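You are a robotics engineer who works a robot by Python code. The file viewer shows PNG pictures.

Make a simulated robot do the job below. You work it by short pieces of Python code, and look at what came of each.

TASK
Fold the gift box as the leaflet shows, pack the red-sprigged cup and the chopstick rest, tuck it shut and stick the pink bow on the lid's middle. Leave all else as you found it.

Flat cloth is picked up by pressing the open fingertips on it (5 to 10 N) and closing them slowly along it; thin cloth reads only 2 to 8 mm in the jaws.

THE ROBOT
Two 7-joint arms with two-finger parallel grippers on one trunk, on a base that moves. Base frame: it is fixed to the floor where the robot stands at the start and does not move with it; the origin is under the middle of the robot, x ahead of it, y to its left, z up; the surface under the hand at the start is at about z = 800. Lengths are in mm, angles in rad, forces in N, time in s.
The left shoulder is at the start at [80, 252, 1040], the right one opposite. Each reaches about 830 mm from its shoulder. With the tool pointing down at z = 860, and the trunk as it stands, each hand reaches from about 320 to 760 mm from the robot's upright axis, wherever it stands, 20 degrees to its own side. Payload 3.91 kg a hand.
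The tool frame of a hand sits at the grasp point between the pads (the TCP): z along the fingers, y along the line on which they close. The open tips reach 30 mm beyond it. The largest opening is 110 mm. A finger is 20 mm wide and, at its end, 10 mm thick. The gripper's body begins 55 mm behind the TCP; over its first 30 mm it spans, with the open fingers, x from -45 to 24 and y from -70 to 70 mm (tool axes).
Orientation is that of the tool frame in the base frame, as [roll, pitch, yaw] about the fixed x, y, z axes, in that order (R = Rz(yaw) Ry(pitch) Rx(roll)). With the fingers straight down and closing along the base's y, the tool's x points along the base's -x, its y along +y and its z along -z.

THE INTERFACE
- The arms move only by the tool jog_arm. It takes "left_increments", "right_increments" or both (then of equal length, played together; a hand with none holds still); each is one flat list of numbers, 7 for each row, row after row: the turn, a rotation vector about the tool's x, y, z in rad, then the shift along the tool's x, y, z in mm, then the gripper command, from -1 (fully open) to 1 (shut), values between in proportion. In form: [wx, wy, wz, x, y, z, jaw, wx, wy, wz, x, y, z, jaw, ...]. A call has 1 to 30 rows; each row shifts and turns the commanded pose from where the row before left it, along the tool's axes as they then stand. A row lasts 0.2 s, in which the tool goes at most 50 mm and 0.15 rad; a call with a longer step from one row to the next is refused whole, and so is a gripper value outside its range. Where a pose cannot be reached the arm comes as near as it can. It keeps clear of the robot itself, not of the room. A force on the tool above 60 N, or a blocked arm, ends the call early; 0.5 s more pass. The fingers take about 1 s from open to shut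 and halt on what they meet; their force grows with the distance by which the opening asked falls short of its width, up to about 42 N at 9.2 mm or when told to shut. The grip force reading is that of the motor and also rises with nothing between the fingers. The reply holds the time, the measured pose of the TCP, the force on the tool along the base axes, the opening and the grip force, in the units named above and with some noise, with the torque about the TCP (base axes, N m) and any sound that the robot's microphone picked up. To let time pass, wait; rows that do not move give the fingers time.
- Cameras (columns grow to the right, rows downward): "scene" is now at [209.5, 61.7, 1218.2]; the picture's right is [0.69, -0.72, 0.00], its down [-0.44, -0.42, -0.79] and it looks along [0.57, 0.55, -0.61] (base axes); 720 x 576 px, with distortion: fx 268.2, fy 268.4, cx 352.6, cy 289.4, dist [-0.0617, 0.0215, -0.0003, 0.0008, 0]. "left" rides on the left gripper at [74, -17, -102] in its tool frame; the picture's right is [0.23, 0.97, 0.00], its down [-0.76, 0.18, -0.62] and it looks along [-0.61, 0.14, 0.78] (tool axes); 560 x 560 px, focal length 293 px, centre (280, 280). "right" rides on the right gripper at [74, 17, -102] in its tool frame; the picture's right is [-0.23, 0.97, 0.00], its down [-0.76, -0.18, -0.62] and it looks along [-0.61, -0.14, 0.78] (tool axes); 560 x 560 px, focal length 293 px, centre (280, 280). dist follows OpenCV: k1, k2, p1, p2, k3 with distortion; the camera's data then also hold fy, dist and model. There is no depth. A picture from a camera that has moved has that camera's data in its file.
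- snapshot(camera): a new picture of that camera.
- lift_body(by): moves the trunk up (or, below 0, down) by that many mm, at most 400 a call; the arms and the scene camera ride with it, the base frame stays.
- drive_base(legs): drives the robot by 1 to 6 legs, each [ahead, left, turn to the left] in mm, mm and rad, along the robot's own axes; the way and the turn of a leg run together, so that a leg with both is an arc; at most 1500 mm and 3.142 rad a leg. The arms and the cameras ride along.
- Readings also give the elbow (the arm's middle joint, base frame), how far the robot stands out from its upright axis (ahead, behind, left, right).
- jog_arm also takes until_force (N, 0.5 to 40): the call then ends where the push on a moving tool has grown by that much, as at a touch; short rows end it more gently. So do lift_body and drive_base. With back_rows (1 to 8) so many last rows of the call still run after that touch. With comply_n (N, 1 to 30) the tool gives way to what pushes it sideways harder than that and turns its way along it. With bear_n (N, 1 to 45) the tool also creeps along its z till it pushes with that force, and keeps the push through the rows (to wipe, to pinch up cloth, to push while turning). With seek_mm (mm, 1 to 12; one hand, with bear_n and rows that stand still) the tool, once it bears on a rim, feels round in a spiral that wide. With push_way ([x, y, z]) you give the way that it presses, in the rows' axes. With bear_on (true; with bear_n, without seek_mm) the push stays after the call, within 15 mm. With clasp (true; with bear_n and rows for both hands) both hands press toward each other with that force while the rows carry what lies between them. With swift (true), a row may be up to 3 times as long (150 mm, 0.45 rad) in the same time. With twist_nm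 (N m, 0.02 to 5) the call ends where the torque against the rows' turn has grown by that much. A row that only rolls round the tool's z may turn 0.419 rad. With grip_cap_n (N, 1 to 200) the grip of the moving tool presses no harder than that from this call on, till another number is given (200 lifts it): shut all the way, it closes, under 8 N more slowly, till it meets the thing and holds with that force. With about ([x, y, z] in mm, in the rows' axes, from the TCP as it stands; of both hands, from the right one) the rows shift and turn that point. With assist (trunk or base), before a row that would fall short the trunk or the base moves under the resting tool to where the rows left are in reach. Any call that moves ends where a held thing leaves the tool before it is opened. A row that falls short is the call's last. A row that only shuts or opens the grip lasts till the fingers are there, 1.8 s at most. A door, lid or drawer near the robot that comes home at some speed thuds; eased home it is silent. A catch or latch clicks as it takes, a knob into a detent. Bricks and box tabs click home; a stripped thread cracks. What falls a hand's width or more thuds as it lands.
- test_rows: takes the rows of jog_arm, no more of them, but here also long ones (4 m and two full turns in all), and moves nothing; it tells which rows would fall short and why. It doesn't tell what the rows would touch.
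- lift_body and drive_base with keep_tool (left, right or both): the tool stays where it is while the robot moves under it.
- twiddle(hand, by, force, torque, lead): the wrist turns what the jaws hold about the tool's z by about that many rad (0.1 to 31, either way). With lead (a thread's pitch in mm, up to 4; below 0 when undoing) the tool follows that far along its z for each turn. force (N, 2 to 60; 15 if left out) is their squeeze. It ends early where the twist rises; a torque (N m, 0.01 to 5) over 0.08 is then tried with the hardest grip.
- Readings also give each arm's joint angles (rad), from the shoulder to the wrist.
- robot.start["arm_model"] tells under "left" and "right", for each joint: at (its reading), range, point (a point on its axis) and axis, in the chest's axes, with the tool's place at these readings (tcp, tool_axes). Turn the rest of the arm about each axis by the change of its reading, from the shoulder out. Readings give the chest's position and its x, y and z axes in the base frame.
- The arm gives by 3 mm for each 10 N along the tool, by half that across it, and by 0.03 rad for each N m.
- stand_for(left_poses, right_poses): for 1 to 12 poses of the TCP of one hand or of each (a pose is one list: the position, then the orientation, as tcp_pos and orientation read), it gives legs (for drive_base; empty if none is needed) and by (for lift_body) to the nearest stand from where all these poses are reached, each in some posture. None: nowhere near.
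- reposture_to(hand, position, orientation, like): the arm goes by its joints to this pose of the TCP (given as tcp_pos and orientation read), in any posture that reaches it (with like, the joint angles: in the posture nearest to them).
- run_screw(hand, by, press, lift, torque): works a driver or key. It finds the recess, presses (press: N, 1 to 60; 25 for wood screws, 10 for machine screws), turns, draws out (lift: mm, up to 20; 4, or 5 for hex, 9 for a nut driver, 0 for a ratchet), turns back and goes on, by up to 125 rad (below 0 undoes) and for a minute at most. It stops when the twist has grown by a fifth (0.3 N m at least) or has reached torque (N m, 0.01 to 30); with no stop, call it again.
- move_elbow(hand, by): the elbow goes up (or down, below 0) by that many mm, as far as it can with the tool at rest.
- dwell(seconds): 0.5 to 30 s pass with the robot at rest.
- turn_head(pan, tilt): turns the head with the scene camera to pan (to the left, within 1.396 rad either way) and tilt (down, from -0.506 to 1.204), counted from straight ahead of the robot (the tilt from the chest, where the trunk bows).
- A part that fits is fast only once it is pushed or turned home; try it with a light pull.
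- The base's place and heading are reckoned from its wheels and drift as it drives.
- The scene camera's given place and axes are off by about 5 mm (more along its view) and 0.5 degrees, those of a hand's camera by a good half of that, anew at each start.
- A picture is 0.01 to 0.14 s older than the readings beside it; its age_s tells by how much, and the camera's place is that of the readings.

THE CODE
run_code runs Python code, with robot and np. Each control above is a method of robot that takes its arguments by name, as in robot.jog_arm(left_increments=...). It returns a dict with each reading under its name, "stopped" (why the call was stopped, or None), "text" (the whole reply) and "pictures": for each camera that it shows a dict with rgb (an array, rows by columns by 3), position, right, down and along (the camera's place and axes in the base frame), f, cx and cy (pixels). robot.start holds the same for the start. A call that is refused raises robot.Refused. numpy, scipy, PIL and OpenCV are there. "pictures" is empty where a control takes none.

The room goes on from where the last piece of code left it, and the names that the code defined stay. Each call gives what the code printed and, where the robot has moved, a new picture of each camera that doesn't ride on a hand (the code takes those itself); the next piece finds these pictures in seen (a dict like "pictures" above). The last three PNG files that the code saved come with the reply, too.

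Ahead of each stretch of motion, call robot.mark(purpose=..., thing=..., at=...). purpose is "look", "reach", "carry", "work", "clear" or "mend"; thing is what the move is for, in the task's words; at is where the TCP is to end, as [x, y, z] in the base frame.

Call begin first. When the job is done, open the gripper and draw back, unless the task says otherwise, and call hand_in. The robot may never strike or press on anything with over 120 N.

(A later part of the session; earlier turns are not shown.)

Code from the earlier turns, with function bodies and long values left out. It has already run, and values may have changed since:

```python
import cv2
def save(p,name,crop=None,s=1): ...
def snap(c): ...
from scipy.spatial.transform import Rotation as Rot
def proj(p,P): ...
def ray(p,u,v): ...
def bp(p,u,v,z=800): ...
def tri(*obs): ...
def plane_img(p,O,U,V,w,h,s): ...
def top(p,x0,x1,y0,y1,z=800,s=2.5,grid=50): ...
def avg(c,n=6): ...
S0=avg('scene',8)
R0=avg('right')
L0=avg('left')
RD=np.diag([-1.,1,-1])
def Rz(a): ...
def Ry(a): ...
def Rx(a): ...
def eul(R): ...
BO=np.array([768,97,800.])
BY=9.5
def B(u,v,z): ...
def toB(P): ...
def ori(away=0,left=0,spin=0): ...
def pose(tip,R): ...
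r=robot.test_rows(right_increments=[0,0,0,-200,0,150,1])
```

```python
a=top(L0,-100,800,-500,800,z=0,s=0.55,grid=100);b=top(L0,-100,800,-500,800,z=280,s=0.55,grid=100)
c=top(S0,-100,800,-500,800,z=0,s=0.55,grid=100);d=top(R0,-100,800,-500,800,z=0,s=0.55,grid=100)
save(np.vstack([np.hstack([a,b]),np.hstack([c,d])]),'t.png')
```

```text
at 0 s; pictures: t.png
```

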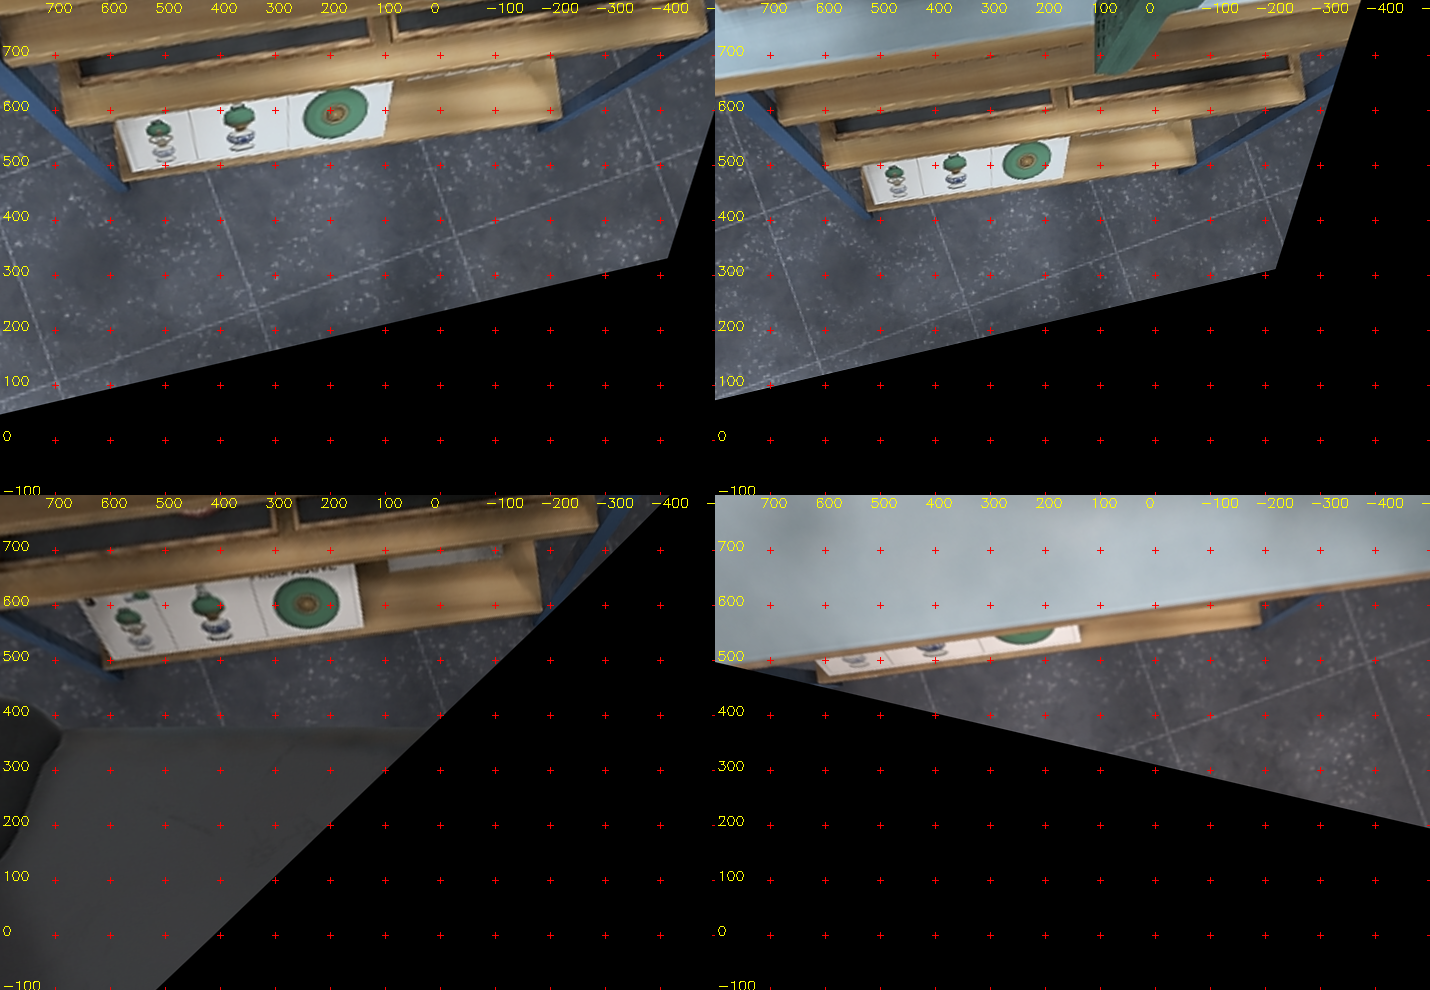

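```python
robot.mark(purpose="reach",thing="gift box",at=[673,131,990])
r=robot.turn_head(pan=0.12,tilt=0.88)
r=robot.drive_base(legs=[[190,0,0.166]]);print(r['text']);ST=r
S1=avg('scene');R1=avg('right');L1=avg('left')
save(S1,'s.png',None,1.8);save(R1['rgb'][:400][::-1,::-1].copy(),'r.png',None,2.2);save(L1['rgb'][:400][::-1,::-1].copy(),'l.png',None,2.2)
```

```text
clock: 3.3
left_tcp_pos: [444.7, 442.3, 1011.1]
left_orientation: [-3.141, 0.0, -2.973]
left_force: [-0.5, 0.3, -0.5]
left_torque: [-0.01, 0.01, 0.01]
left_opening: 109.8
left_grip_force: 0.1
left_joint angles: [0.813, 1.92, 0.187, 2.293, 2.105, -1.644, 0.737]
left_elbow: [173.1, 583.5, 1164.3]
right_tcp_pos: [671.5, 129.8, 990.0]
right_orientation: [-3.141, 0.0, -2.974]
right_force: [-0.4, 0.3, 0.7]
right_torque: [0.04, 0.03, 0.03]
right_opening: 109.9
right_grip_force: 0.1
right_joint angles: [2.238, 0.063, -1.243, 1.422, -1.538, 1.911, -1.765]
right_elbow: [630.7, -158.4, 1077.2]
trunk travel left (down, up): [-302.0, 213.0]
robot x, y, heading: [188.6, 13.6, 0.166]
stands out: [543.0, 315.0, 642.0, 318.0]
chest position: [247.9, 25.2, 1050.9]
chest axes: [[0.8218, 0.1383, -0.5528], [-0.166, 0.9861, 0.0], [0.5451, 0.0917, 0.8333]]
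head pan, tilt: [0.122, 0.88]
at 3 s; pictures: scene, s.png, r.png, l.png
```

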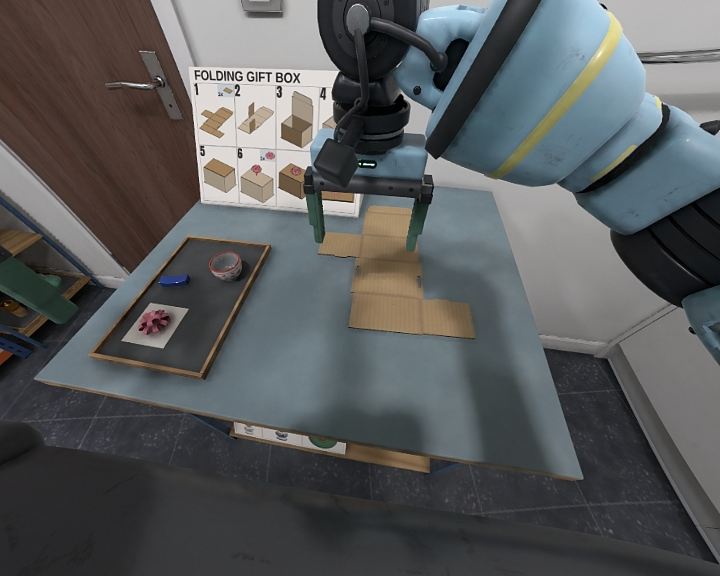

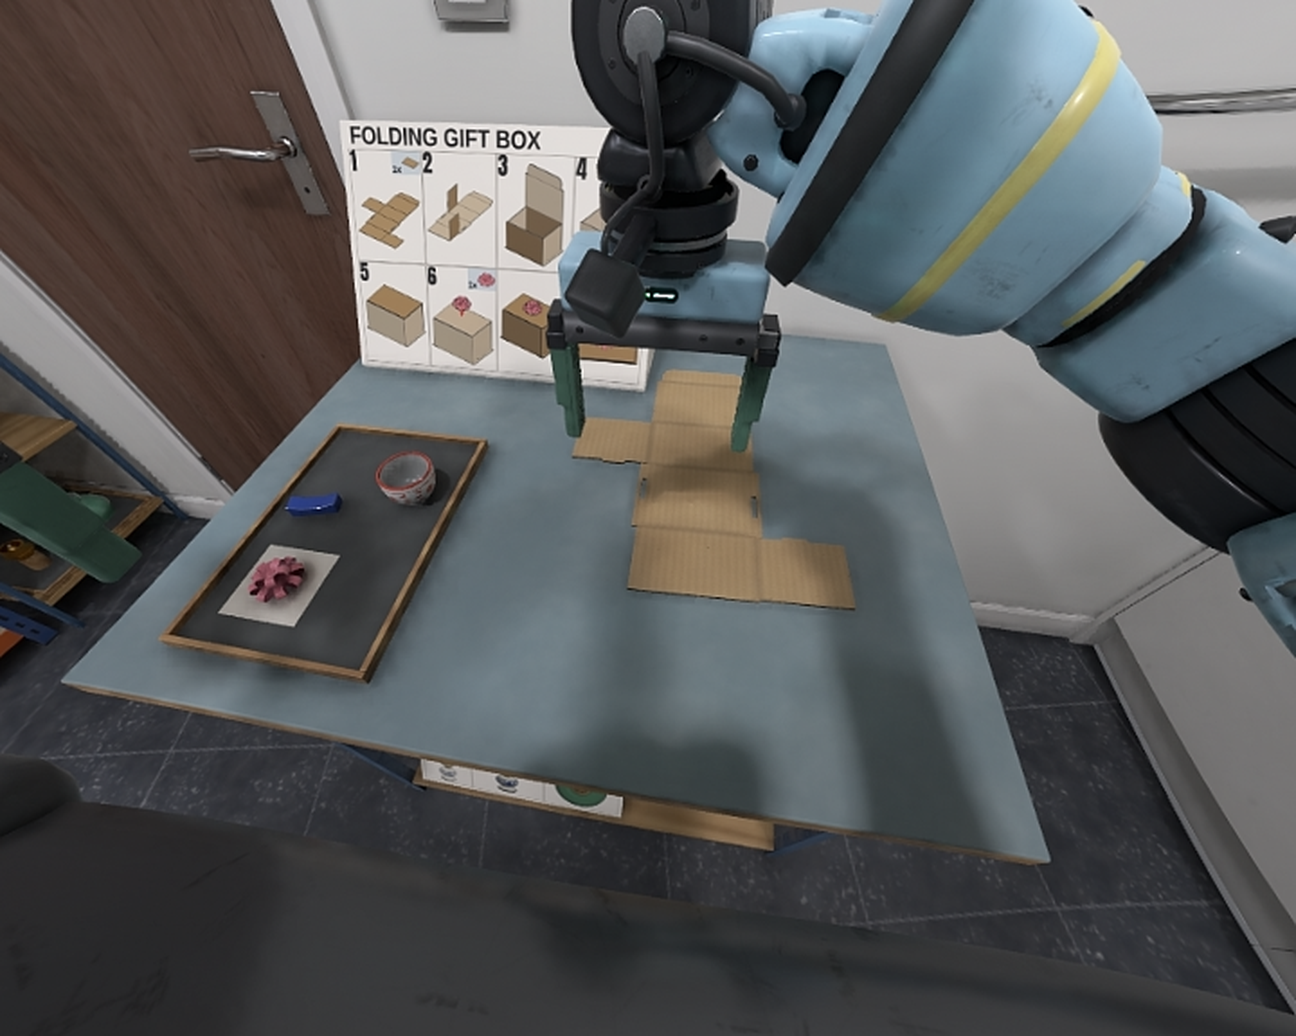

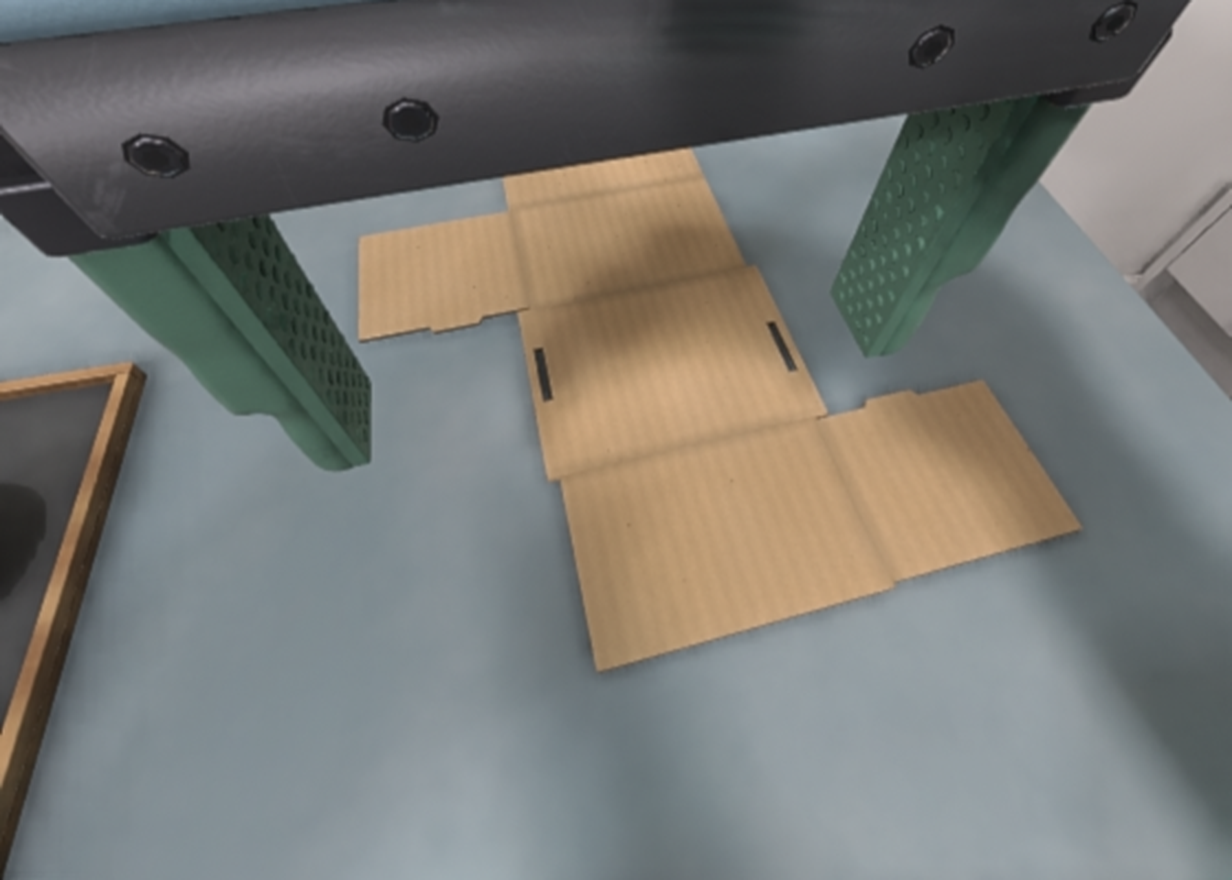

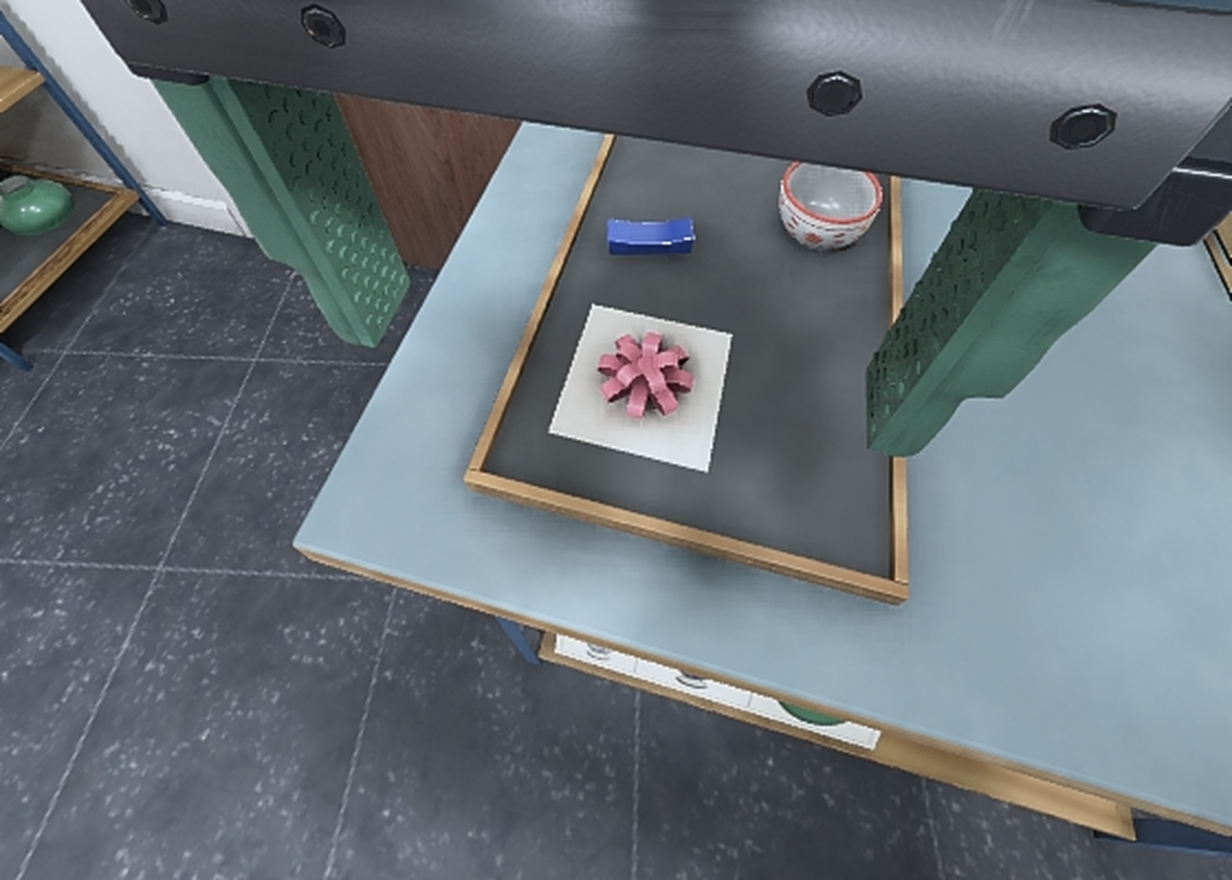

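```python
def topB(p,u0,u1,v0,v1,z=2,s=4,grid=20):
    im=plane_img(p,B(u1,v1,z),Rz(BY)@[0,-1,0],Rz(BY)@[-1,0,0],v1-v0,u1-u0,s).copy()
    if grid:
      for x in range(int(np.ceil(u0/grid))*grid,int(u1),grid):
        for y in range(int(np.ceil(v0/grid))*grid,int(v1),grid):
            cv2.drawMarker(im,(int((v1-y)*s),int((u1-x)*s)),(255,0,0),cv2.MARKER_CROSS,5,1)
        cv2.putText(im,str(x),(2,int((u1-x)*s)+4),0,0.4,(255,255,0),1)
      for y in range(int(np.ceil(v0/grid))*grid,int(v1),grid):
        cv2.putText(im,str(y),(int((v1-y)*s)-10,12),0,0.4,(255,255,0),1)
    return im
save(topB(R1,-140,160,-170,170),'r.png')
save(topB(S1,-140,260,-170,170,s=3),'s.png')
print(S1['position'])
```

```text
[ 404.3   61.5 1199.1]
at 3 s; pictures: r.png, s.png
```

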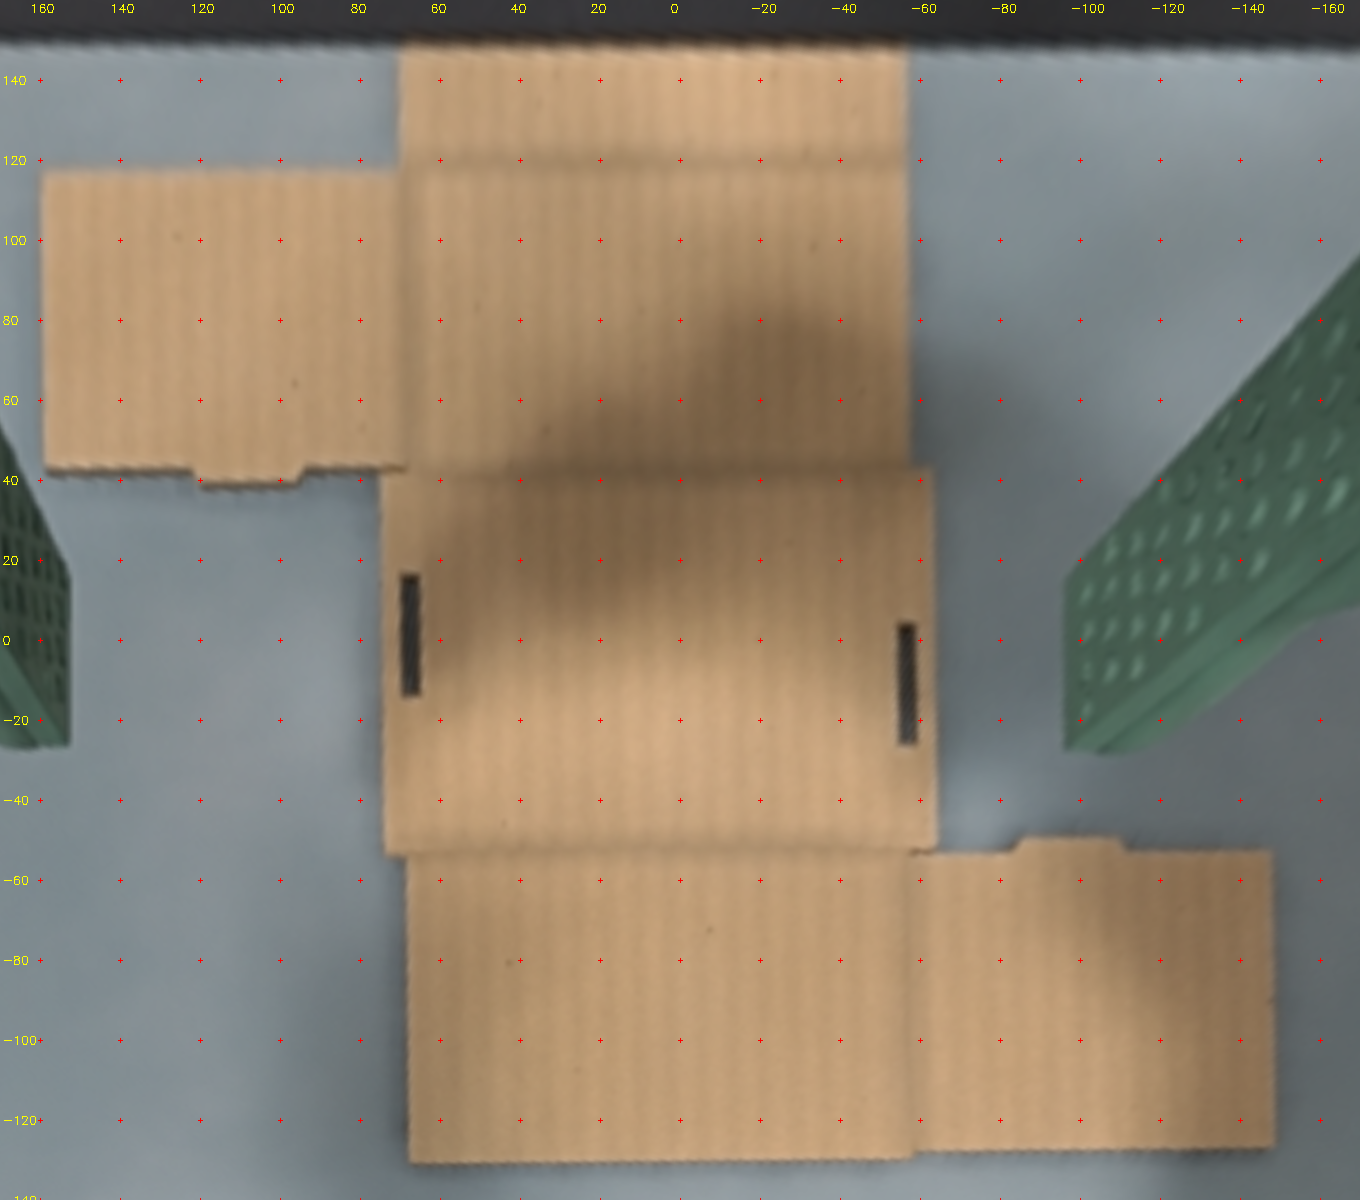

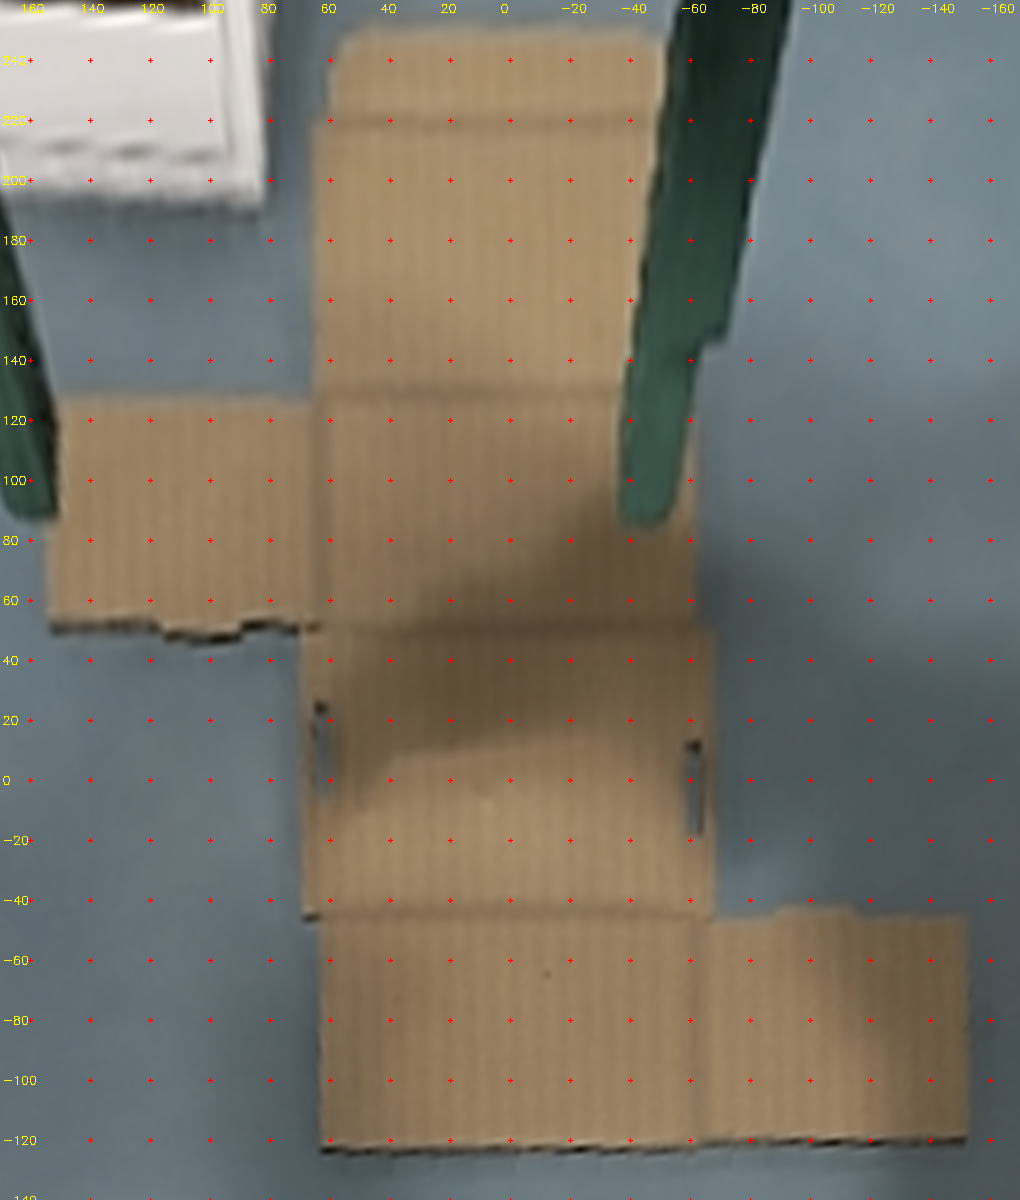

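```python
BO=B(-5,5.5,0);BY=9.9
from scipy.spatial.transform import Slerp
from scipy.interpolate import PchipInterpolator
def meas(h,r=None):
    r=r or ST
    return np.array(r[h+'_tcp_pos'],float),Rot.from_euler('xyz',r[h+'_orientation']).as_matrix()
CMD={h:(*meas(h),110.) for h in('left','right')}
def rows_from(h,seq):
    P,R,w=CMD[h];out=[]
    for P2,R2,w2 in seq:
        out+=[*Rot.from_matrix(R.T@R2).as_rotvec(),*(R.T@(P2-P)),float(np.clip(1-2*w2/110,-1,1))];P,R=P2,R2
    return [float(x) for x in out]
def pathfun(h,wps,step=38,rstep=0.12):
    w=[CMD[h]]+list(wps)
    L=[max(np.linalg.norm(b[0]-a[0])/step,Rot.from_matrix(a[1].T@b[1]).magnitude()/rstep,abs(a[2]-b[2])/30,0.3) for a,b in zip(w,w[1:])]
    t=np.r_[0,np.cumsum(L)];T=t[-1];t=t/T
    fp=PchipInterpolator(t,np.array([x[0] for x in w]));fr=Slerp(t,Rot.from_matrix(np.array([x[1] for x in w])))
    return (lambda s:(fp(s),fr(min(s,1)).as_matrix(),float(np.interp(s,t,[x[2] for x in w])))),T
def ease(n):
    v=np.minimum(1,np.minimum(np.arange(1,n+1),np.arange(n,0,-1))/2.5);return np.cumsum(v)/v.sum()
def plan(step=38,rstep=0.12,**kw):
    f={h:pathfun(h,w,step,rstep) for h,w in kw.items()}
    n=int(np.ceil(max(T for _,T in f.values())+1.6))
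    return {h:[g(s) for s in ease(n)] for h,(g,_) in f.items()}
def tipB(h,r=None,off=(0,0,30)):
    P,R=meas(h,r);return toB(P+R@np.array(off,float))
def rep(r):
    global ST;ST=r
    for h in('left','right'):
        P,R=meas(h,r)
        print(h,'tip',tipB(h,r).round(1),'err',((P-CMD[h][0])@Rz(BY)).round(1),'rerr',np.degrees(Rot.from_matrix(R@CMD[h][1].T).as_rotvec()@Rz(BY)).round(1),'F',(np.array(r[h+'_force'])@Rz(BY)).round(1),'T',(np.array(r[h+'_torque'])@Rz(BY)).round(2),'w',r[h+'_opening'],'g',r[h+'_grip_force'])
    known=('clock','left_','right_','trunk','robot x','stands','chest','head')
    print('t',r['clock'],'stopped:',r['stopped'],[l for l in r['text'].split('\n') if not l.startswith(known) or 'mean' in l],'chest',r['chest position'])
def test(seqs):
    print(robot.test_rows(**{h+'_increments':rows_from(h,s) for h,s in seqs.items()})['text'])
def run(seqs,**kw):
    n=len(next(iter(seqs.values())))
    for i in range(0,n,30):
        part={h:s[i:i+30] for h,s in seqs.items()}
        r=robot.jog_arm(**{h+'_increments':rows_from(h,s) for h,s in part.items()},**kw)
        for h,s in part.items(): CMD[h]=s[-1]
        rep(r)
        if r['stopped'] or 'bear_n' in kw or 'comply_n' in kw:
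            for h,s in part.items(): CMD[h]=(*meas(h,r),s[-1][2])
        if r['stopped']: break
    return r
def W(tip,R,w,off=(0,0,30)):
    return (B(*tip)-R@np.array(off,float),R,float(w))
def mark(p,t,wp): robot.mark(purpose=p,thing=t,at=[float(round(x,1)) for x in wp[0]])
def hand(p,name,s=2.2): save(p['rgb'][:400][::-1,::-1].copy(),name,None,s)
rh=W((74,-33,14),ori(0,-25),0)
lp=W((74,160,16),ori(0,3),110,(0,55,30))
sq=plan(right=[W((55,-30,60),ori(0,-22),10),rh],left=[W((55,175,70),ori(0,3),110,(0,55,30)),lp])
print(len(sq['left']));test(sq)
def flapseq(sg,u,keys):
    return [W((u,sg*(62+r*np.cos(np.radians(ph))),1+r*np.sin(np.radians(ph))),ori(0,sg*ta),w,(0,sg*w/2,30)) for ph,r,ta,w in keys]
fs=flapseq(1,74,[(0,91,3,110),(20,90,12,110),(40,88,30,110),(55,72,35,100),(80,72,35,30),(115,72,35,30)])
test({'left':sq['left']+fs,'right':sq['right']+[W((74,-33,6),ori(0,-25),0)]*len(fs)})
```

```text
15
left hand would fall short: row 9, 10, 11, 12, 13, 14, 15 (row 9: joint 2 at its end (1 is at the shoulder); short by 11.0 mm and 0.0 rad; another posture of the arm reaches the last pose; with assist the robot looks for a place from which the rows are in reach)
left hand would fall short: row 9, 10, 11, 12, 13, 14, 15, 16, 17, 18, 19, 20, 21 (row 9: joint 2 at its end (1 is at the shoulder); short by 11.0 mm and 0.0 rad; another posture of the arm reaches the last pose; with assist the robot looks for a place from which the rows are in reach)
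at 3 s; pictures: scene
```

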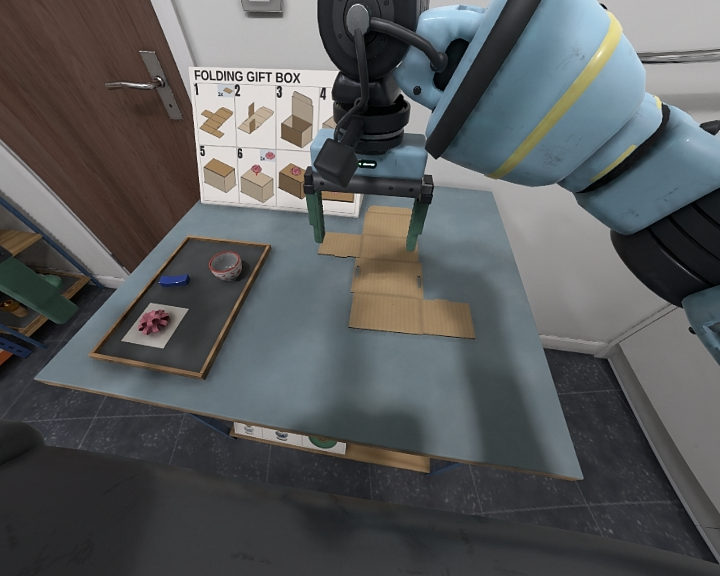

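```python
from scipy.optimize import least_squares
AM=robot.start['arm_model']
def fk(h,q,r=None):
    r=r or ST;m=AM[h];R=np.eye(3);t=np.zeros(3);pts=[]
    for i in range(7):
        p=np.array(m['point'][i]);pts.append(R@p+t)
        Ri=Rot.from_rotvec(np.array(m['axis'][i])*(q[i]-m['at'][i])).as_matrix()
        t=t+R@(p-Ri@p);R=R@Ri
    C=np.array(r['chest axes']).T;c=np.array(r['chest position'])
    return c+C@(R@np.array(m['tcp'])+t),C@R@np.array(m['tool_axes']).T,[c+C@p for p in pts]
for h in('left','right'):
    P,R,pts=fk(h,ST[h+'_joint angles']);print(P,meas(h)[0],np.abs(R-meas(h)[1]).max(),pts[3],toB(pts[1]))
def ik(h,wp,q0,ez=None,reg=3):
    lo,hi=np.array(AM[h]['range']).T
    def f(q):
        P,R,pts=fk(h,q)
        e=[*(P-wp[0]),*(300*Rot.from_matrix(R@wp[1].T).as_rotvec()),*(reg*(q-q0))]
        if ez is not None:e.append(0.1*(pts[3][2]-ez))
        return e
    s=least_squares(f,np.clip(q0,lo+.03,hi-.03),bounds=(lo+.02,hi-.02))
    return s.x,round(float(np.linalg.norm(s.fun[:6])),1),toB(fk(h,s.x)[2][3]).round()
print('R',ik('right',rh,np.array(ST['right_joint angles'])))
lh=W((50,185,110),ori(0,3),110,(0,55,30))
rng=np.random.default_rng(0);seen_=[]
for i in range(40):
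    lo,hi=np.array(AM['left']['range']).T
    q,e,el=ik('left',lh,rng.uniform(lo,hi),ez=1120,reg=0.01)
    if e<1 and not any(np.abs(q-s).max()<.1 for s in seen_): seen_.append(q);print(q,e,el)
print(ST['left_joint angles'])
```

```text
[ 444.112  440.916 1010.287] [ 444.7  442.3 1011.1] 0.0015695952746393345 [ 172.767  583.249 1162.504] [-501.557  265.043  239.844]
[670.021 130.207 990.348] [671.5 129.8 990. ] 0.0013152186777119713 [ 632.378 -158.209 1076.681] [-504.586 -238.935  239.844]
R (array([ 1.93 ,  0.247, -1.18 ,  1.004, -1.601,  1.447, -2.458]), 0.1, array([-181., -296.,  177.]))
[ 2.423  0.321 -1.762  1.13  -1.261  1.548 -2.349] 0.0 [-186.  340.  320.]
[ 2.423  0.321 -1.762  1.131  1.88  -1.548  0.793] 0.0 [-186.  340.  320.]
[0.813, 1.92, 0.187, 2.293, 2.105, -1.644, 0.737]
at 3 s; pictures: none, as the robot has not moved
```

```python
mark("reach","gift box",W((74,-33,5),ori(0,-25),0))
r=run(plan(right=[W((55,-30,60),ori(0,-22),10),rh]))
R2=avg('right',4)
lh=W((60,175,105),ori(0,3),110,(0,55,30))
mark("reach","gift box",lp)
r=robot.reposture_to(hand='left',position=[float(x) for x in lh[0]],orientation=eul(lh[1]),like=[2.3,0.33,-1.55,1.13,1.75,-1.55,0.79])
CMD['left']=lh;rep(r);print(r['left_joint angles'],r['right_joint angles'])
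L2=avg('left',4)
hand(R2,'r.png');hand(L2,'l.png');save(topB(L2,-80,160,-90,190),'t.png')
```

```text
left tip [-254.2  390.3  181.3] err [-0.1  0.1  0.2] rerr [0. 0. 0.] F [ 0.4 -0.2 -0.4] T [ 0.02 -0.02 -0.01] w 109.8 g 0.0
right tip [ 74.2 -32.9  13.8] err [ 0.2  0.1 -0.2] rerr [ 0.  -0.1  0.3] F [-0.5  0.2  0.1] T [ 0.04  0.01 -0.02] w 0.0 g 32.4
t 5.4 stopped: None ["right joints allow a turn about the tool's z of: [5.411, -0.524]"] chest [248.5, 25.3, 1053.2]
left tip [ 60.7 120.  108. ] err [ 0.7 -0.1  0.2] rerr [-0.1  0.1 -0.1] F [-0.5  1.2  0.4] T [-0.01 -0.07 -0.01] w 109.8 g 0.2
right tip [ 74.2 -33.1  13.9] err [ 0.2 -0.1 -0.1] rerr [-0.  -0.1  0.2] F [-0.4  0.2  0.2] T [0.   0.02 0.02] w 0.0 g 32.2
t 9.5 stopped: None [] chest [248.5, 25.5, 1053.2]
[2.353, 0.278, -1.663, 1.052, 1.794, -1.595, 0.78] [1.972, 0.262, -1.279, 1.002, -1.518, 1.396, -2.463]
at 10 s; pictures: scene, r.png, l.png, t.png
```

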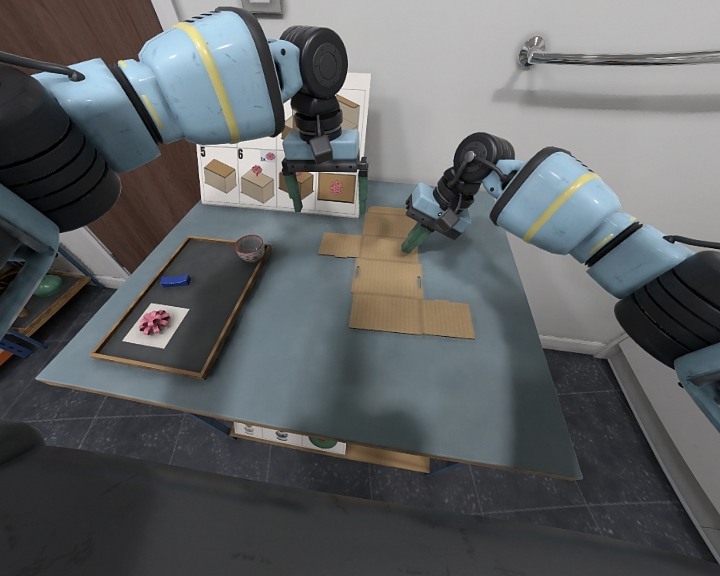

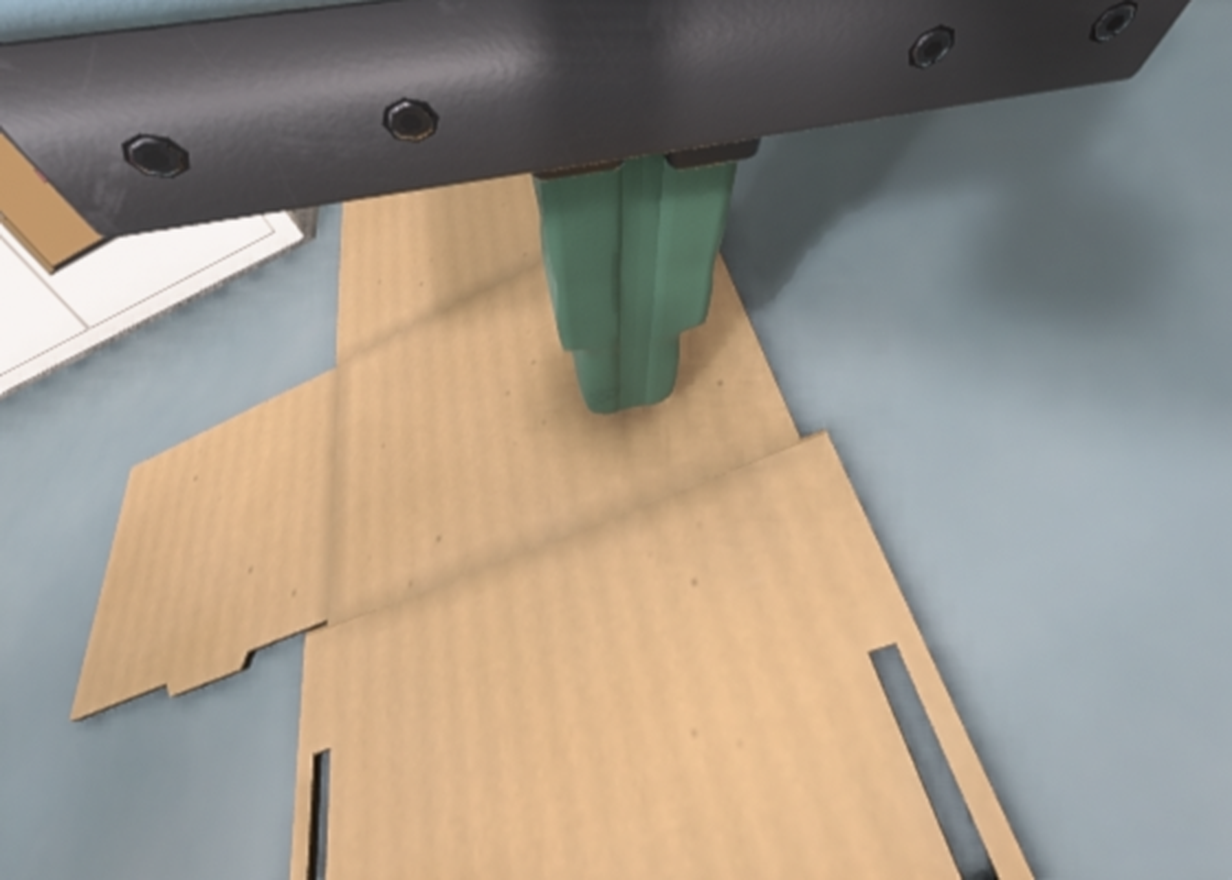

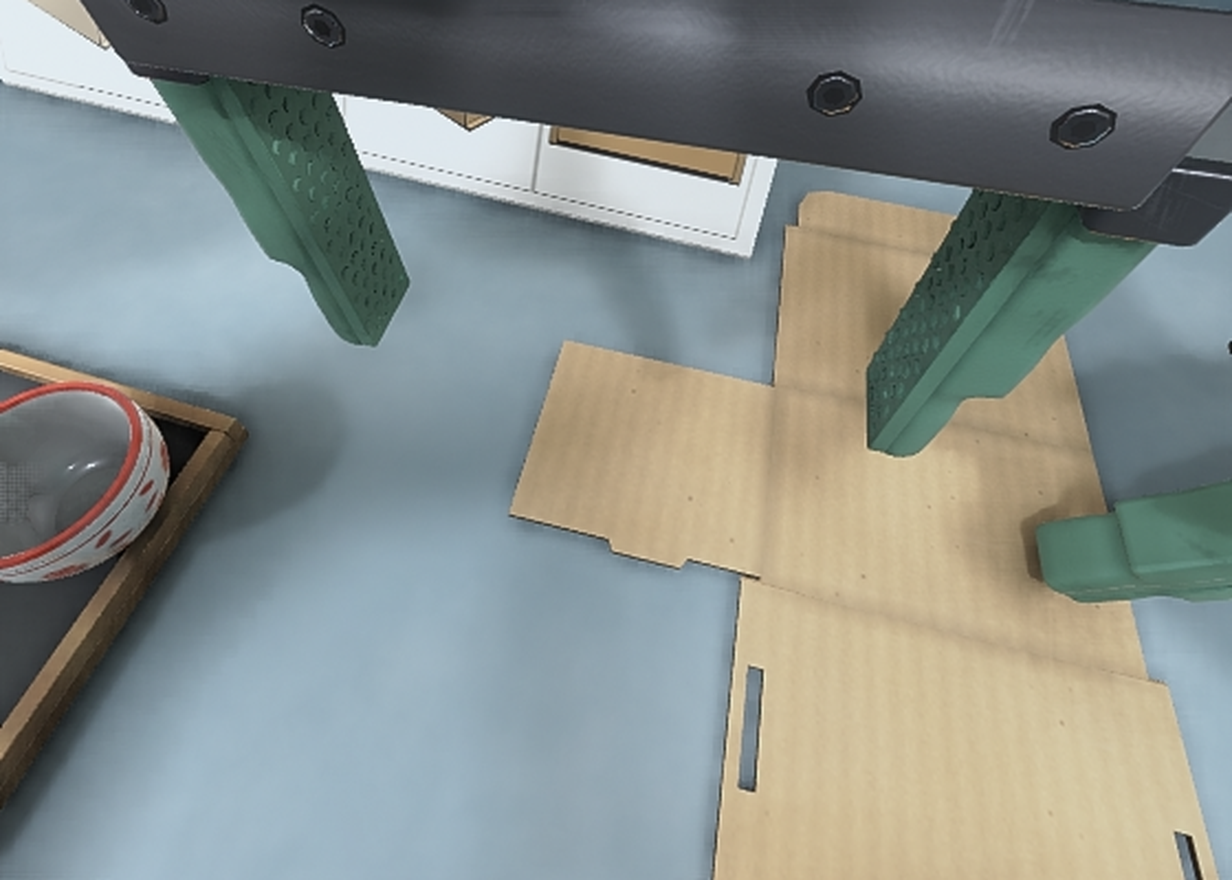

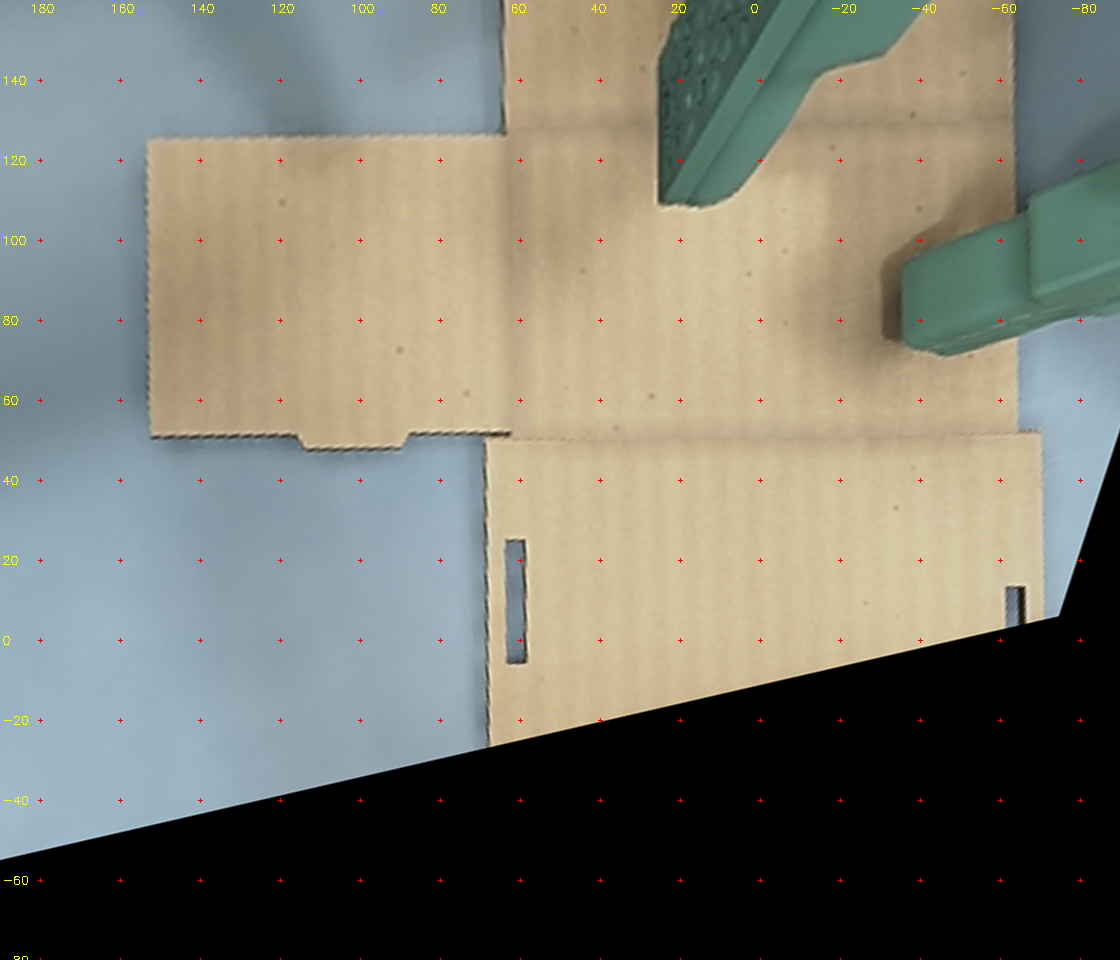

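```python
print(r['text'])
S2=avg('scene')
a=topB(S1,-280,260,60,520,s=1.5,grid=0);b=topB(S2,-280,260,60,520,s=1.5,grid=0)
save(np.hstack([a,b]),'t.png')
save(np.hstack([S1['rgb'][220:300,195:285],S2['rgb'][220:300,195:285]]),'s.png',None,8)
```

```text
clock: 9.5
left_tcp_pos: [801.1, 231.8, 938.0]
left_orientation: [-3.088, -0.002, -2.97]
left_force: [-0.7, 1.1, 0.4]
left_torque: [0.0, -0.07, -0.01]
left_opening: 109.8
left_grip_force: 0.2
left_joint angles: [2.353, 0.278, -1.663, 1.052, 1.794, -1.595, 0.78]
left_elbow: [529.6, 393.3, 1103.7]
right_tcp_pos: [843.1, 69.3, 841.1]
right_orientation: [2.706, 0.002, -2.966]
right_force: [-0.4, 0.1, 0.2]
right_torque: [0.0, 0.02, 0.02]
right_opening: 0.0
right_grip_force: 32.2
right_joint angles: [1.972, 0.262, -1.279, 1.002, -1.518, 1.396, -2.463]
right_elbow: [638.2, -222.4, 988.7]
trunk travel left (down, up): [-302.0, 213.0]
robot x, y, heading: [189.0, 13.7, 0.166]
stands out: [710.0, 315.0, 386.0, 388.0]
chest position: [248.5, 25.5, 1053.2]
chest axes: [[0.8226, 0.1386, -0.5515], [-0.1662, 0.9861, -0.0001], [0.5438, 0.0918, 0.8342]]
head pan, tilt: [0.124, 0.88]
at 10 s; pictures: t.png, s.png
```

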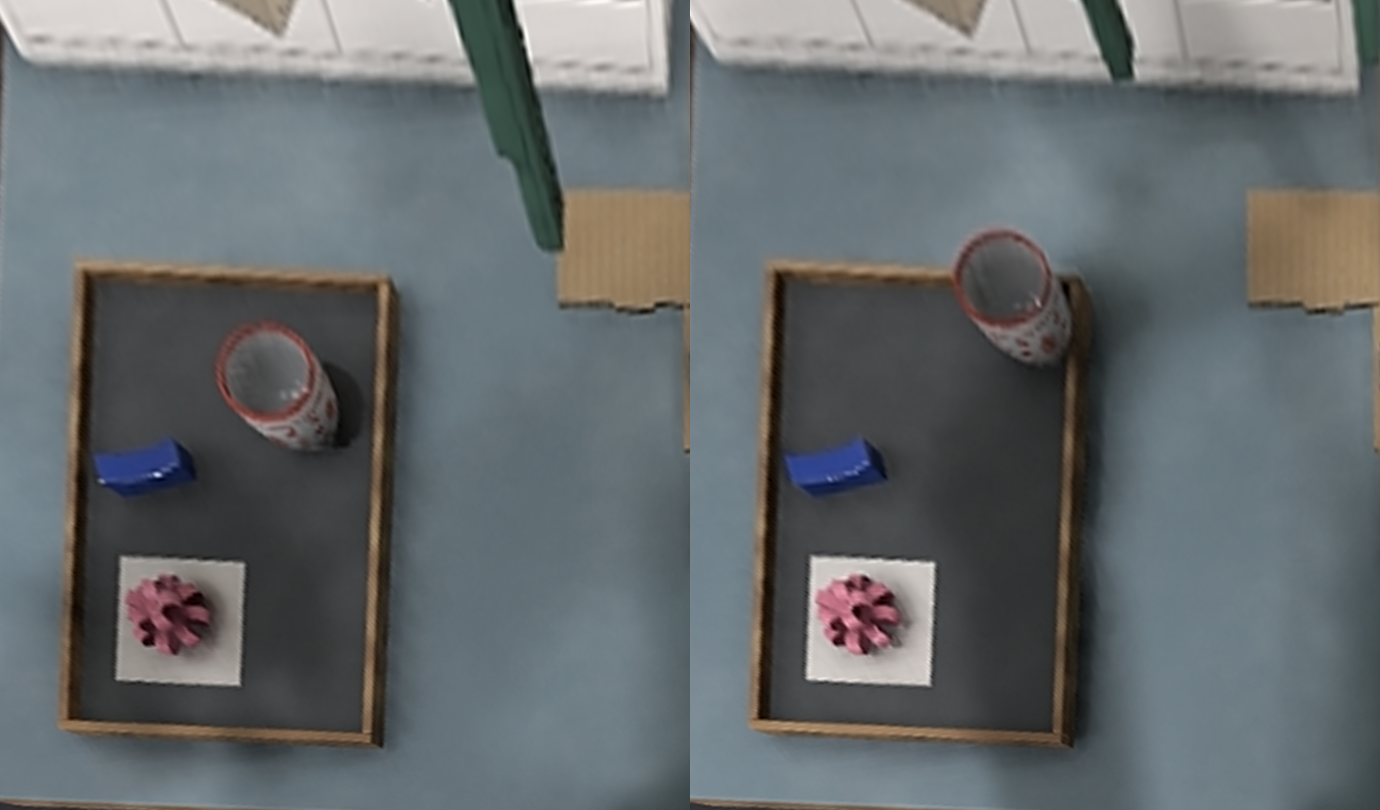

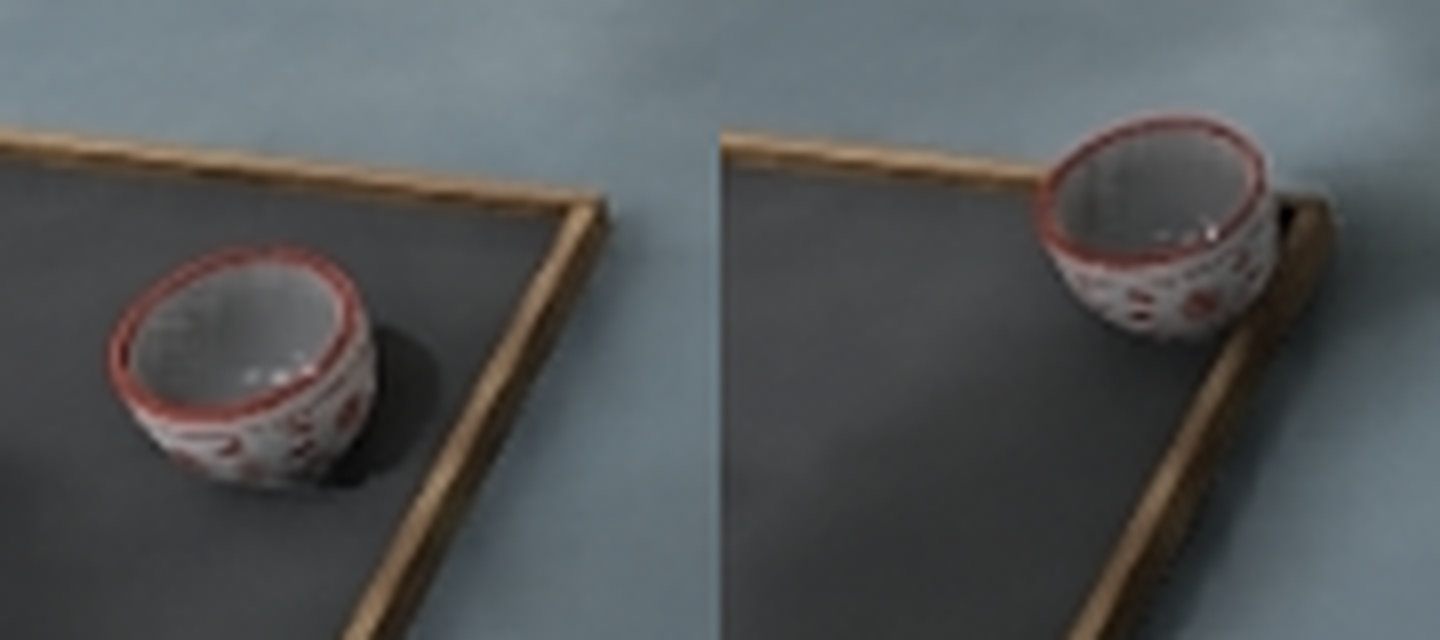

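```python
def hold(h,n=15,rows=3,**kw):
    d=CMD[h][1].T@np.array([0,0,-1.])
    return run({h:[CMD[h]]*rows},bear_n=n,bear_on=True,push_way=[float(x) for x in d],**kw)
mark("work","gift box",W((74,-33,5),ori(0,-25),0))
r=hold('right',15)
lp=W((76,160,8),ori(0,3),110,(0,55,30))
mark("reach","gift box",W((76,160,1),ori(0,3),110,(0,55,30)))
r=run(plan(left=[lp],step=30))
L3=avg('left',4)
hand(L3,'l.png');save(topB(L3,0,160,-10,190,s=6),'t.png')
```

```text
left tip [ 58.4 120.1 108.6] err [-1.6  0.1  0.8] rerr [-0.2  0.1 -0.1] F [-0.6 -0.3 -0.1] T [-0.02  0.   -0.02] w 109.8 g 0.0
right tip [ 74.8 -33.2   6.2] err [ 0.5 -0.3 -7.9] rerr [ 0.2 -0.6  0.2] F [-2.3 -1.9 12.5] T [-0.    0.05 -0.02] w 0.0 g 32.7
t 10.5 stopped: None ['left_mean force: [0.04, -0.21, 0.01]', 'right_mean force: [-0.54, -0.74, 5.4]', "right joints allow a turn about the tool's z of: [5.411, -0.524]"] chest [246.9, 25.3, 1052.6]
left tip [ 76.1 106.1   8.5] err [ 0.2  1.2 -2.3] rerr [-0.2  0.1 -0.1] F [-0.1  0.1 -0.6] T [-0.02  0.01  0.  ] w 109.8 g 0.1
right tip [ 74.8 -33.2   5.9] err [ 0.   0.  -0.3] rerr [0. 0. 0.] F [-1.9 -1.6 14.4] T [-0.    0.04  0.02] w 0.0 g 32.6
t 11.9 stopped: None ["left joints allow a turn about the tool's z of: [3.665, -2.269]"] chest [246.7, 25.5, 1050.9]
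at 12 s; pictures: scene, l.png, t.png
```

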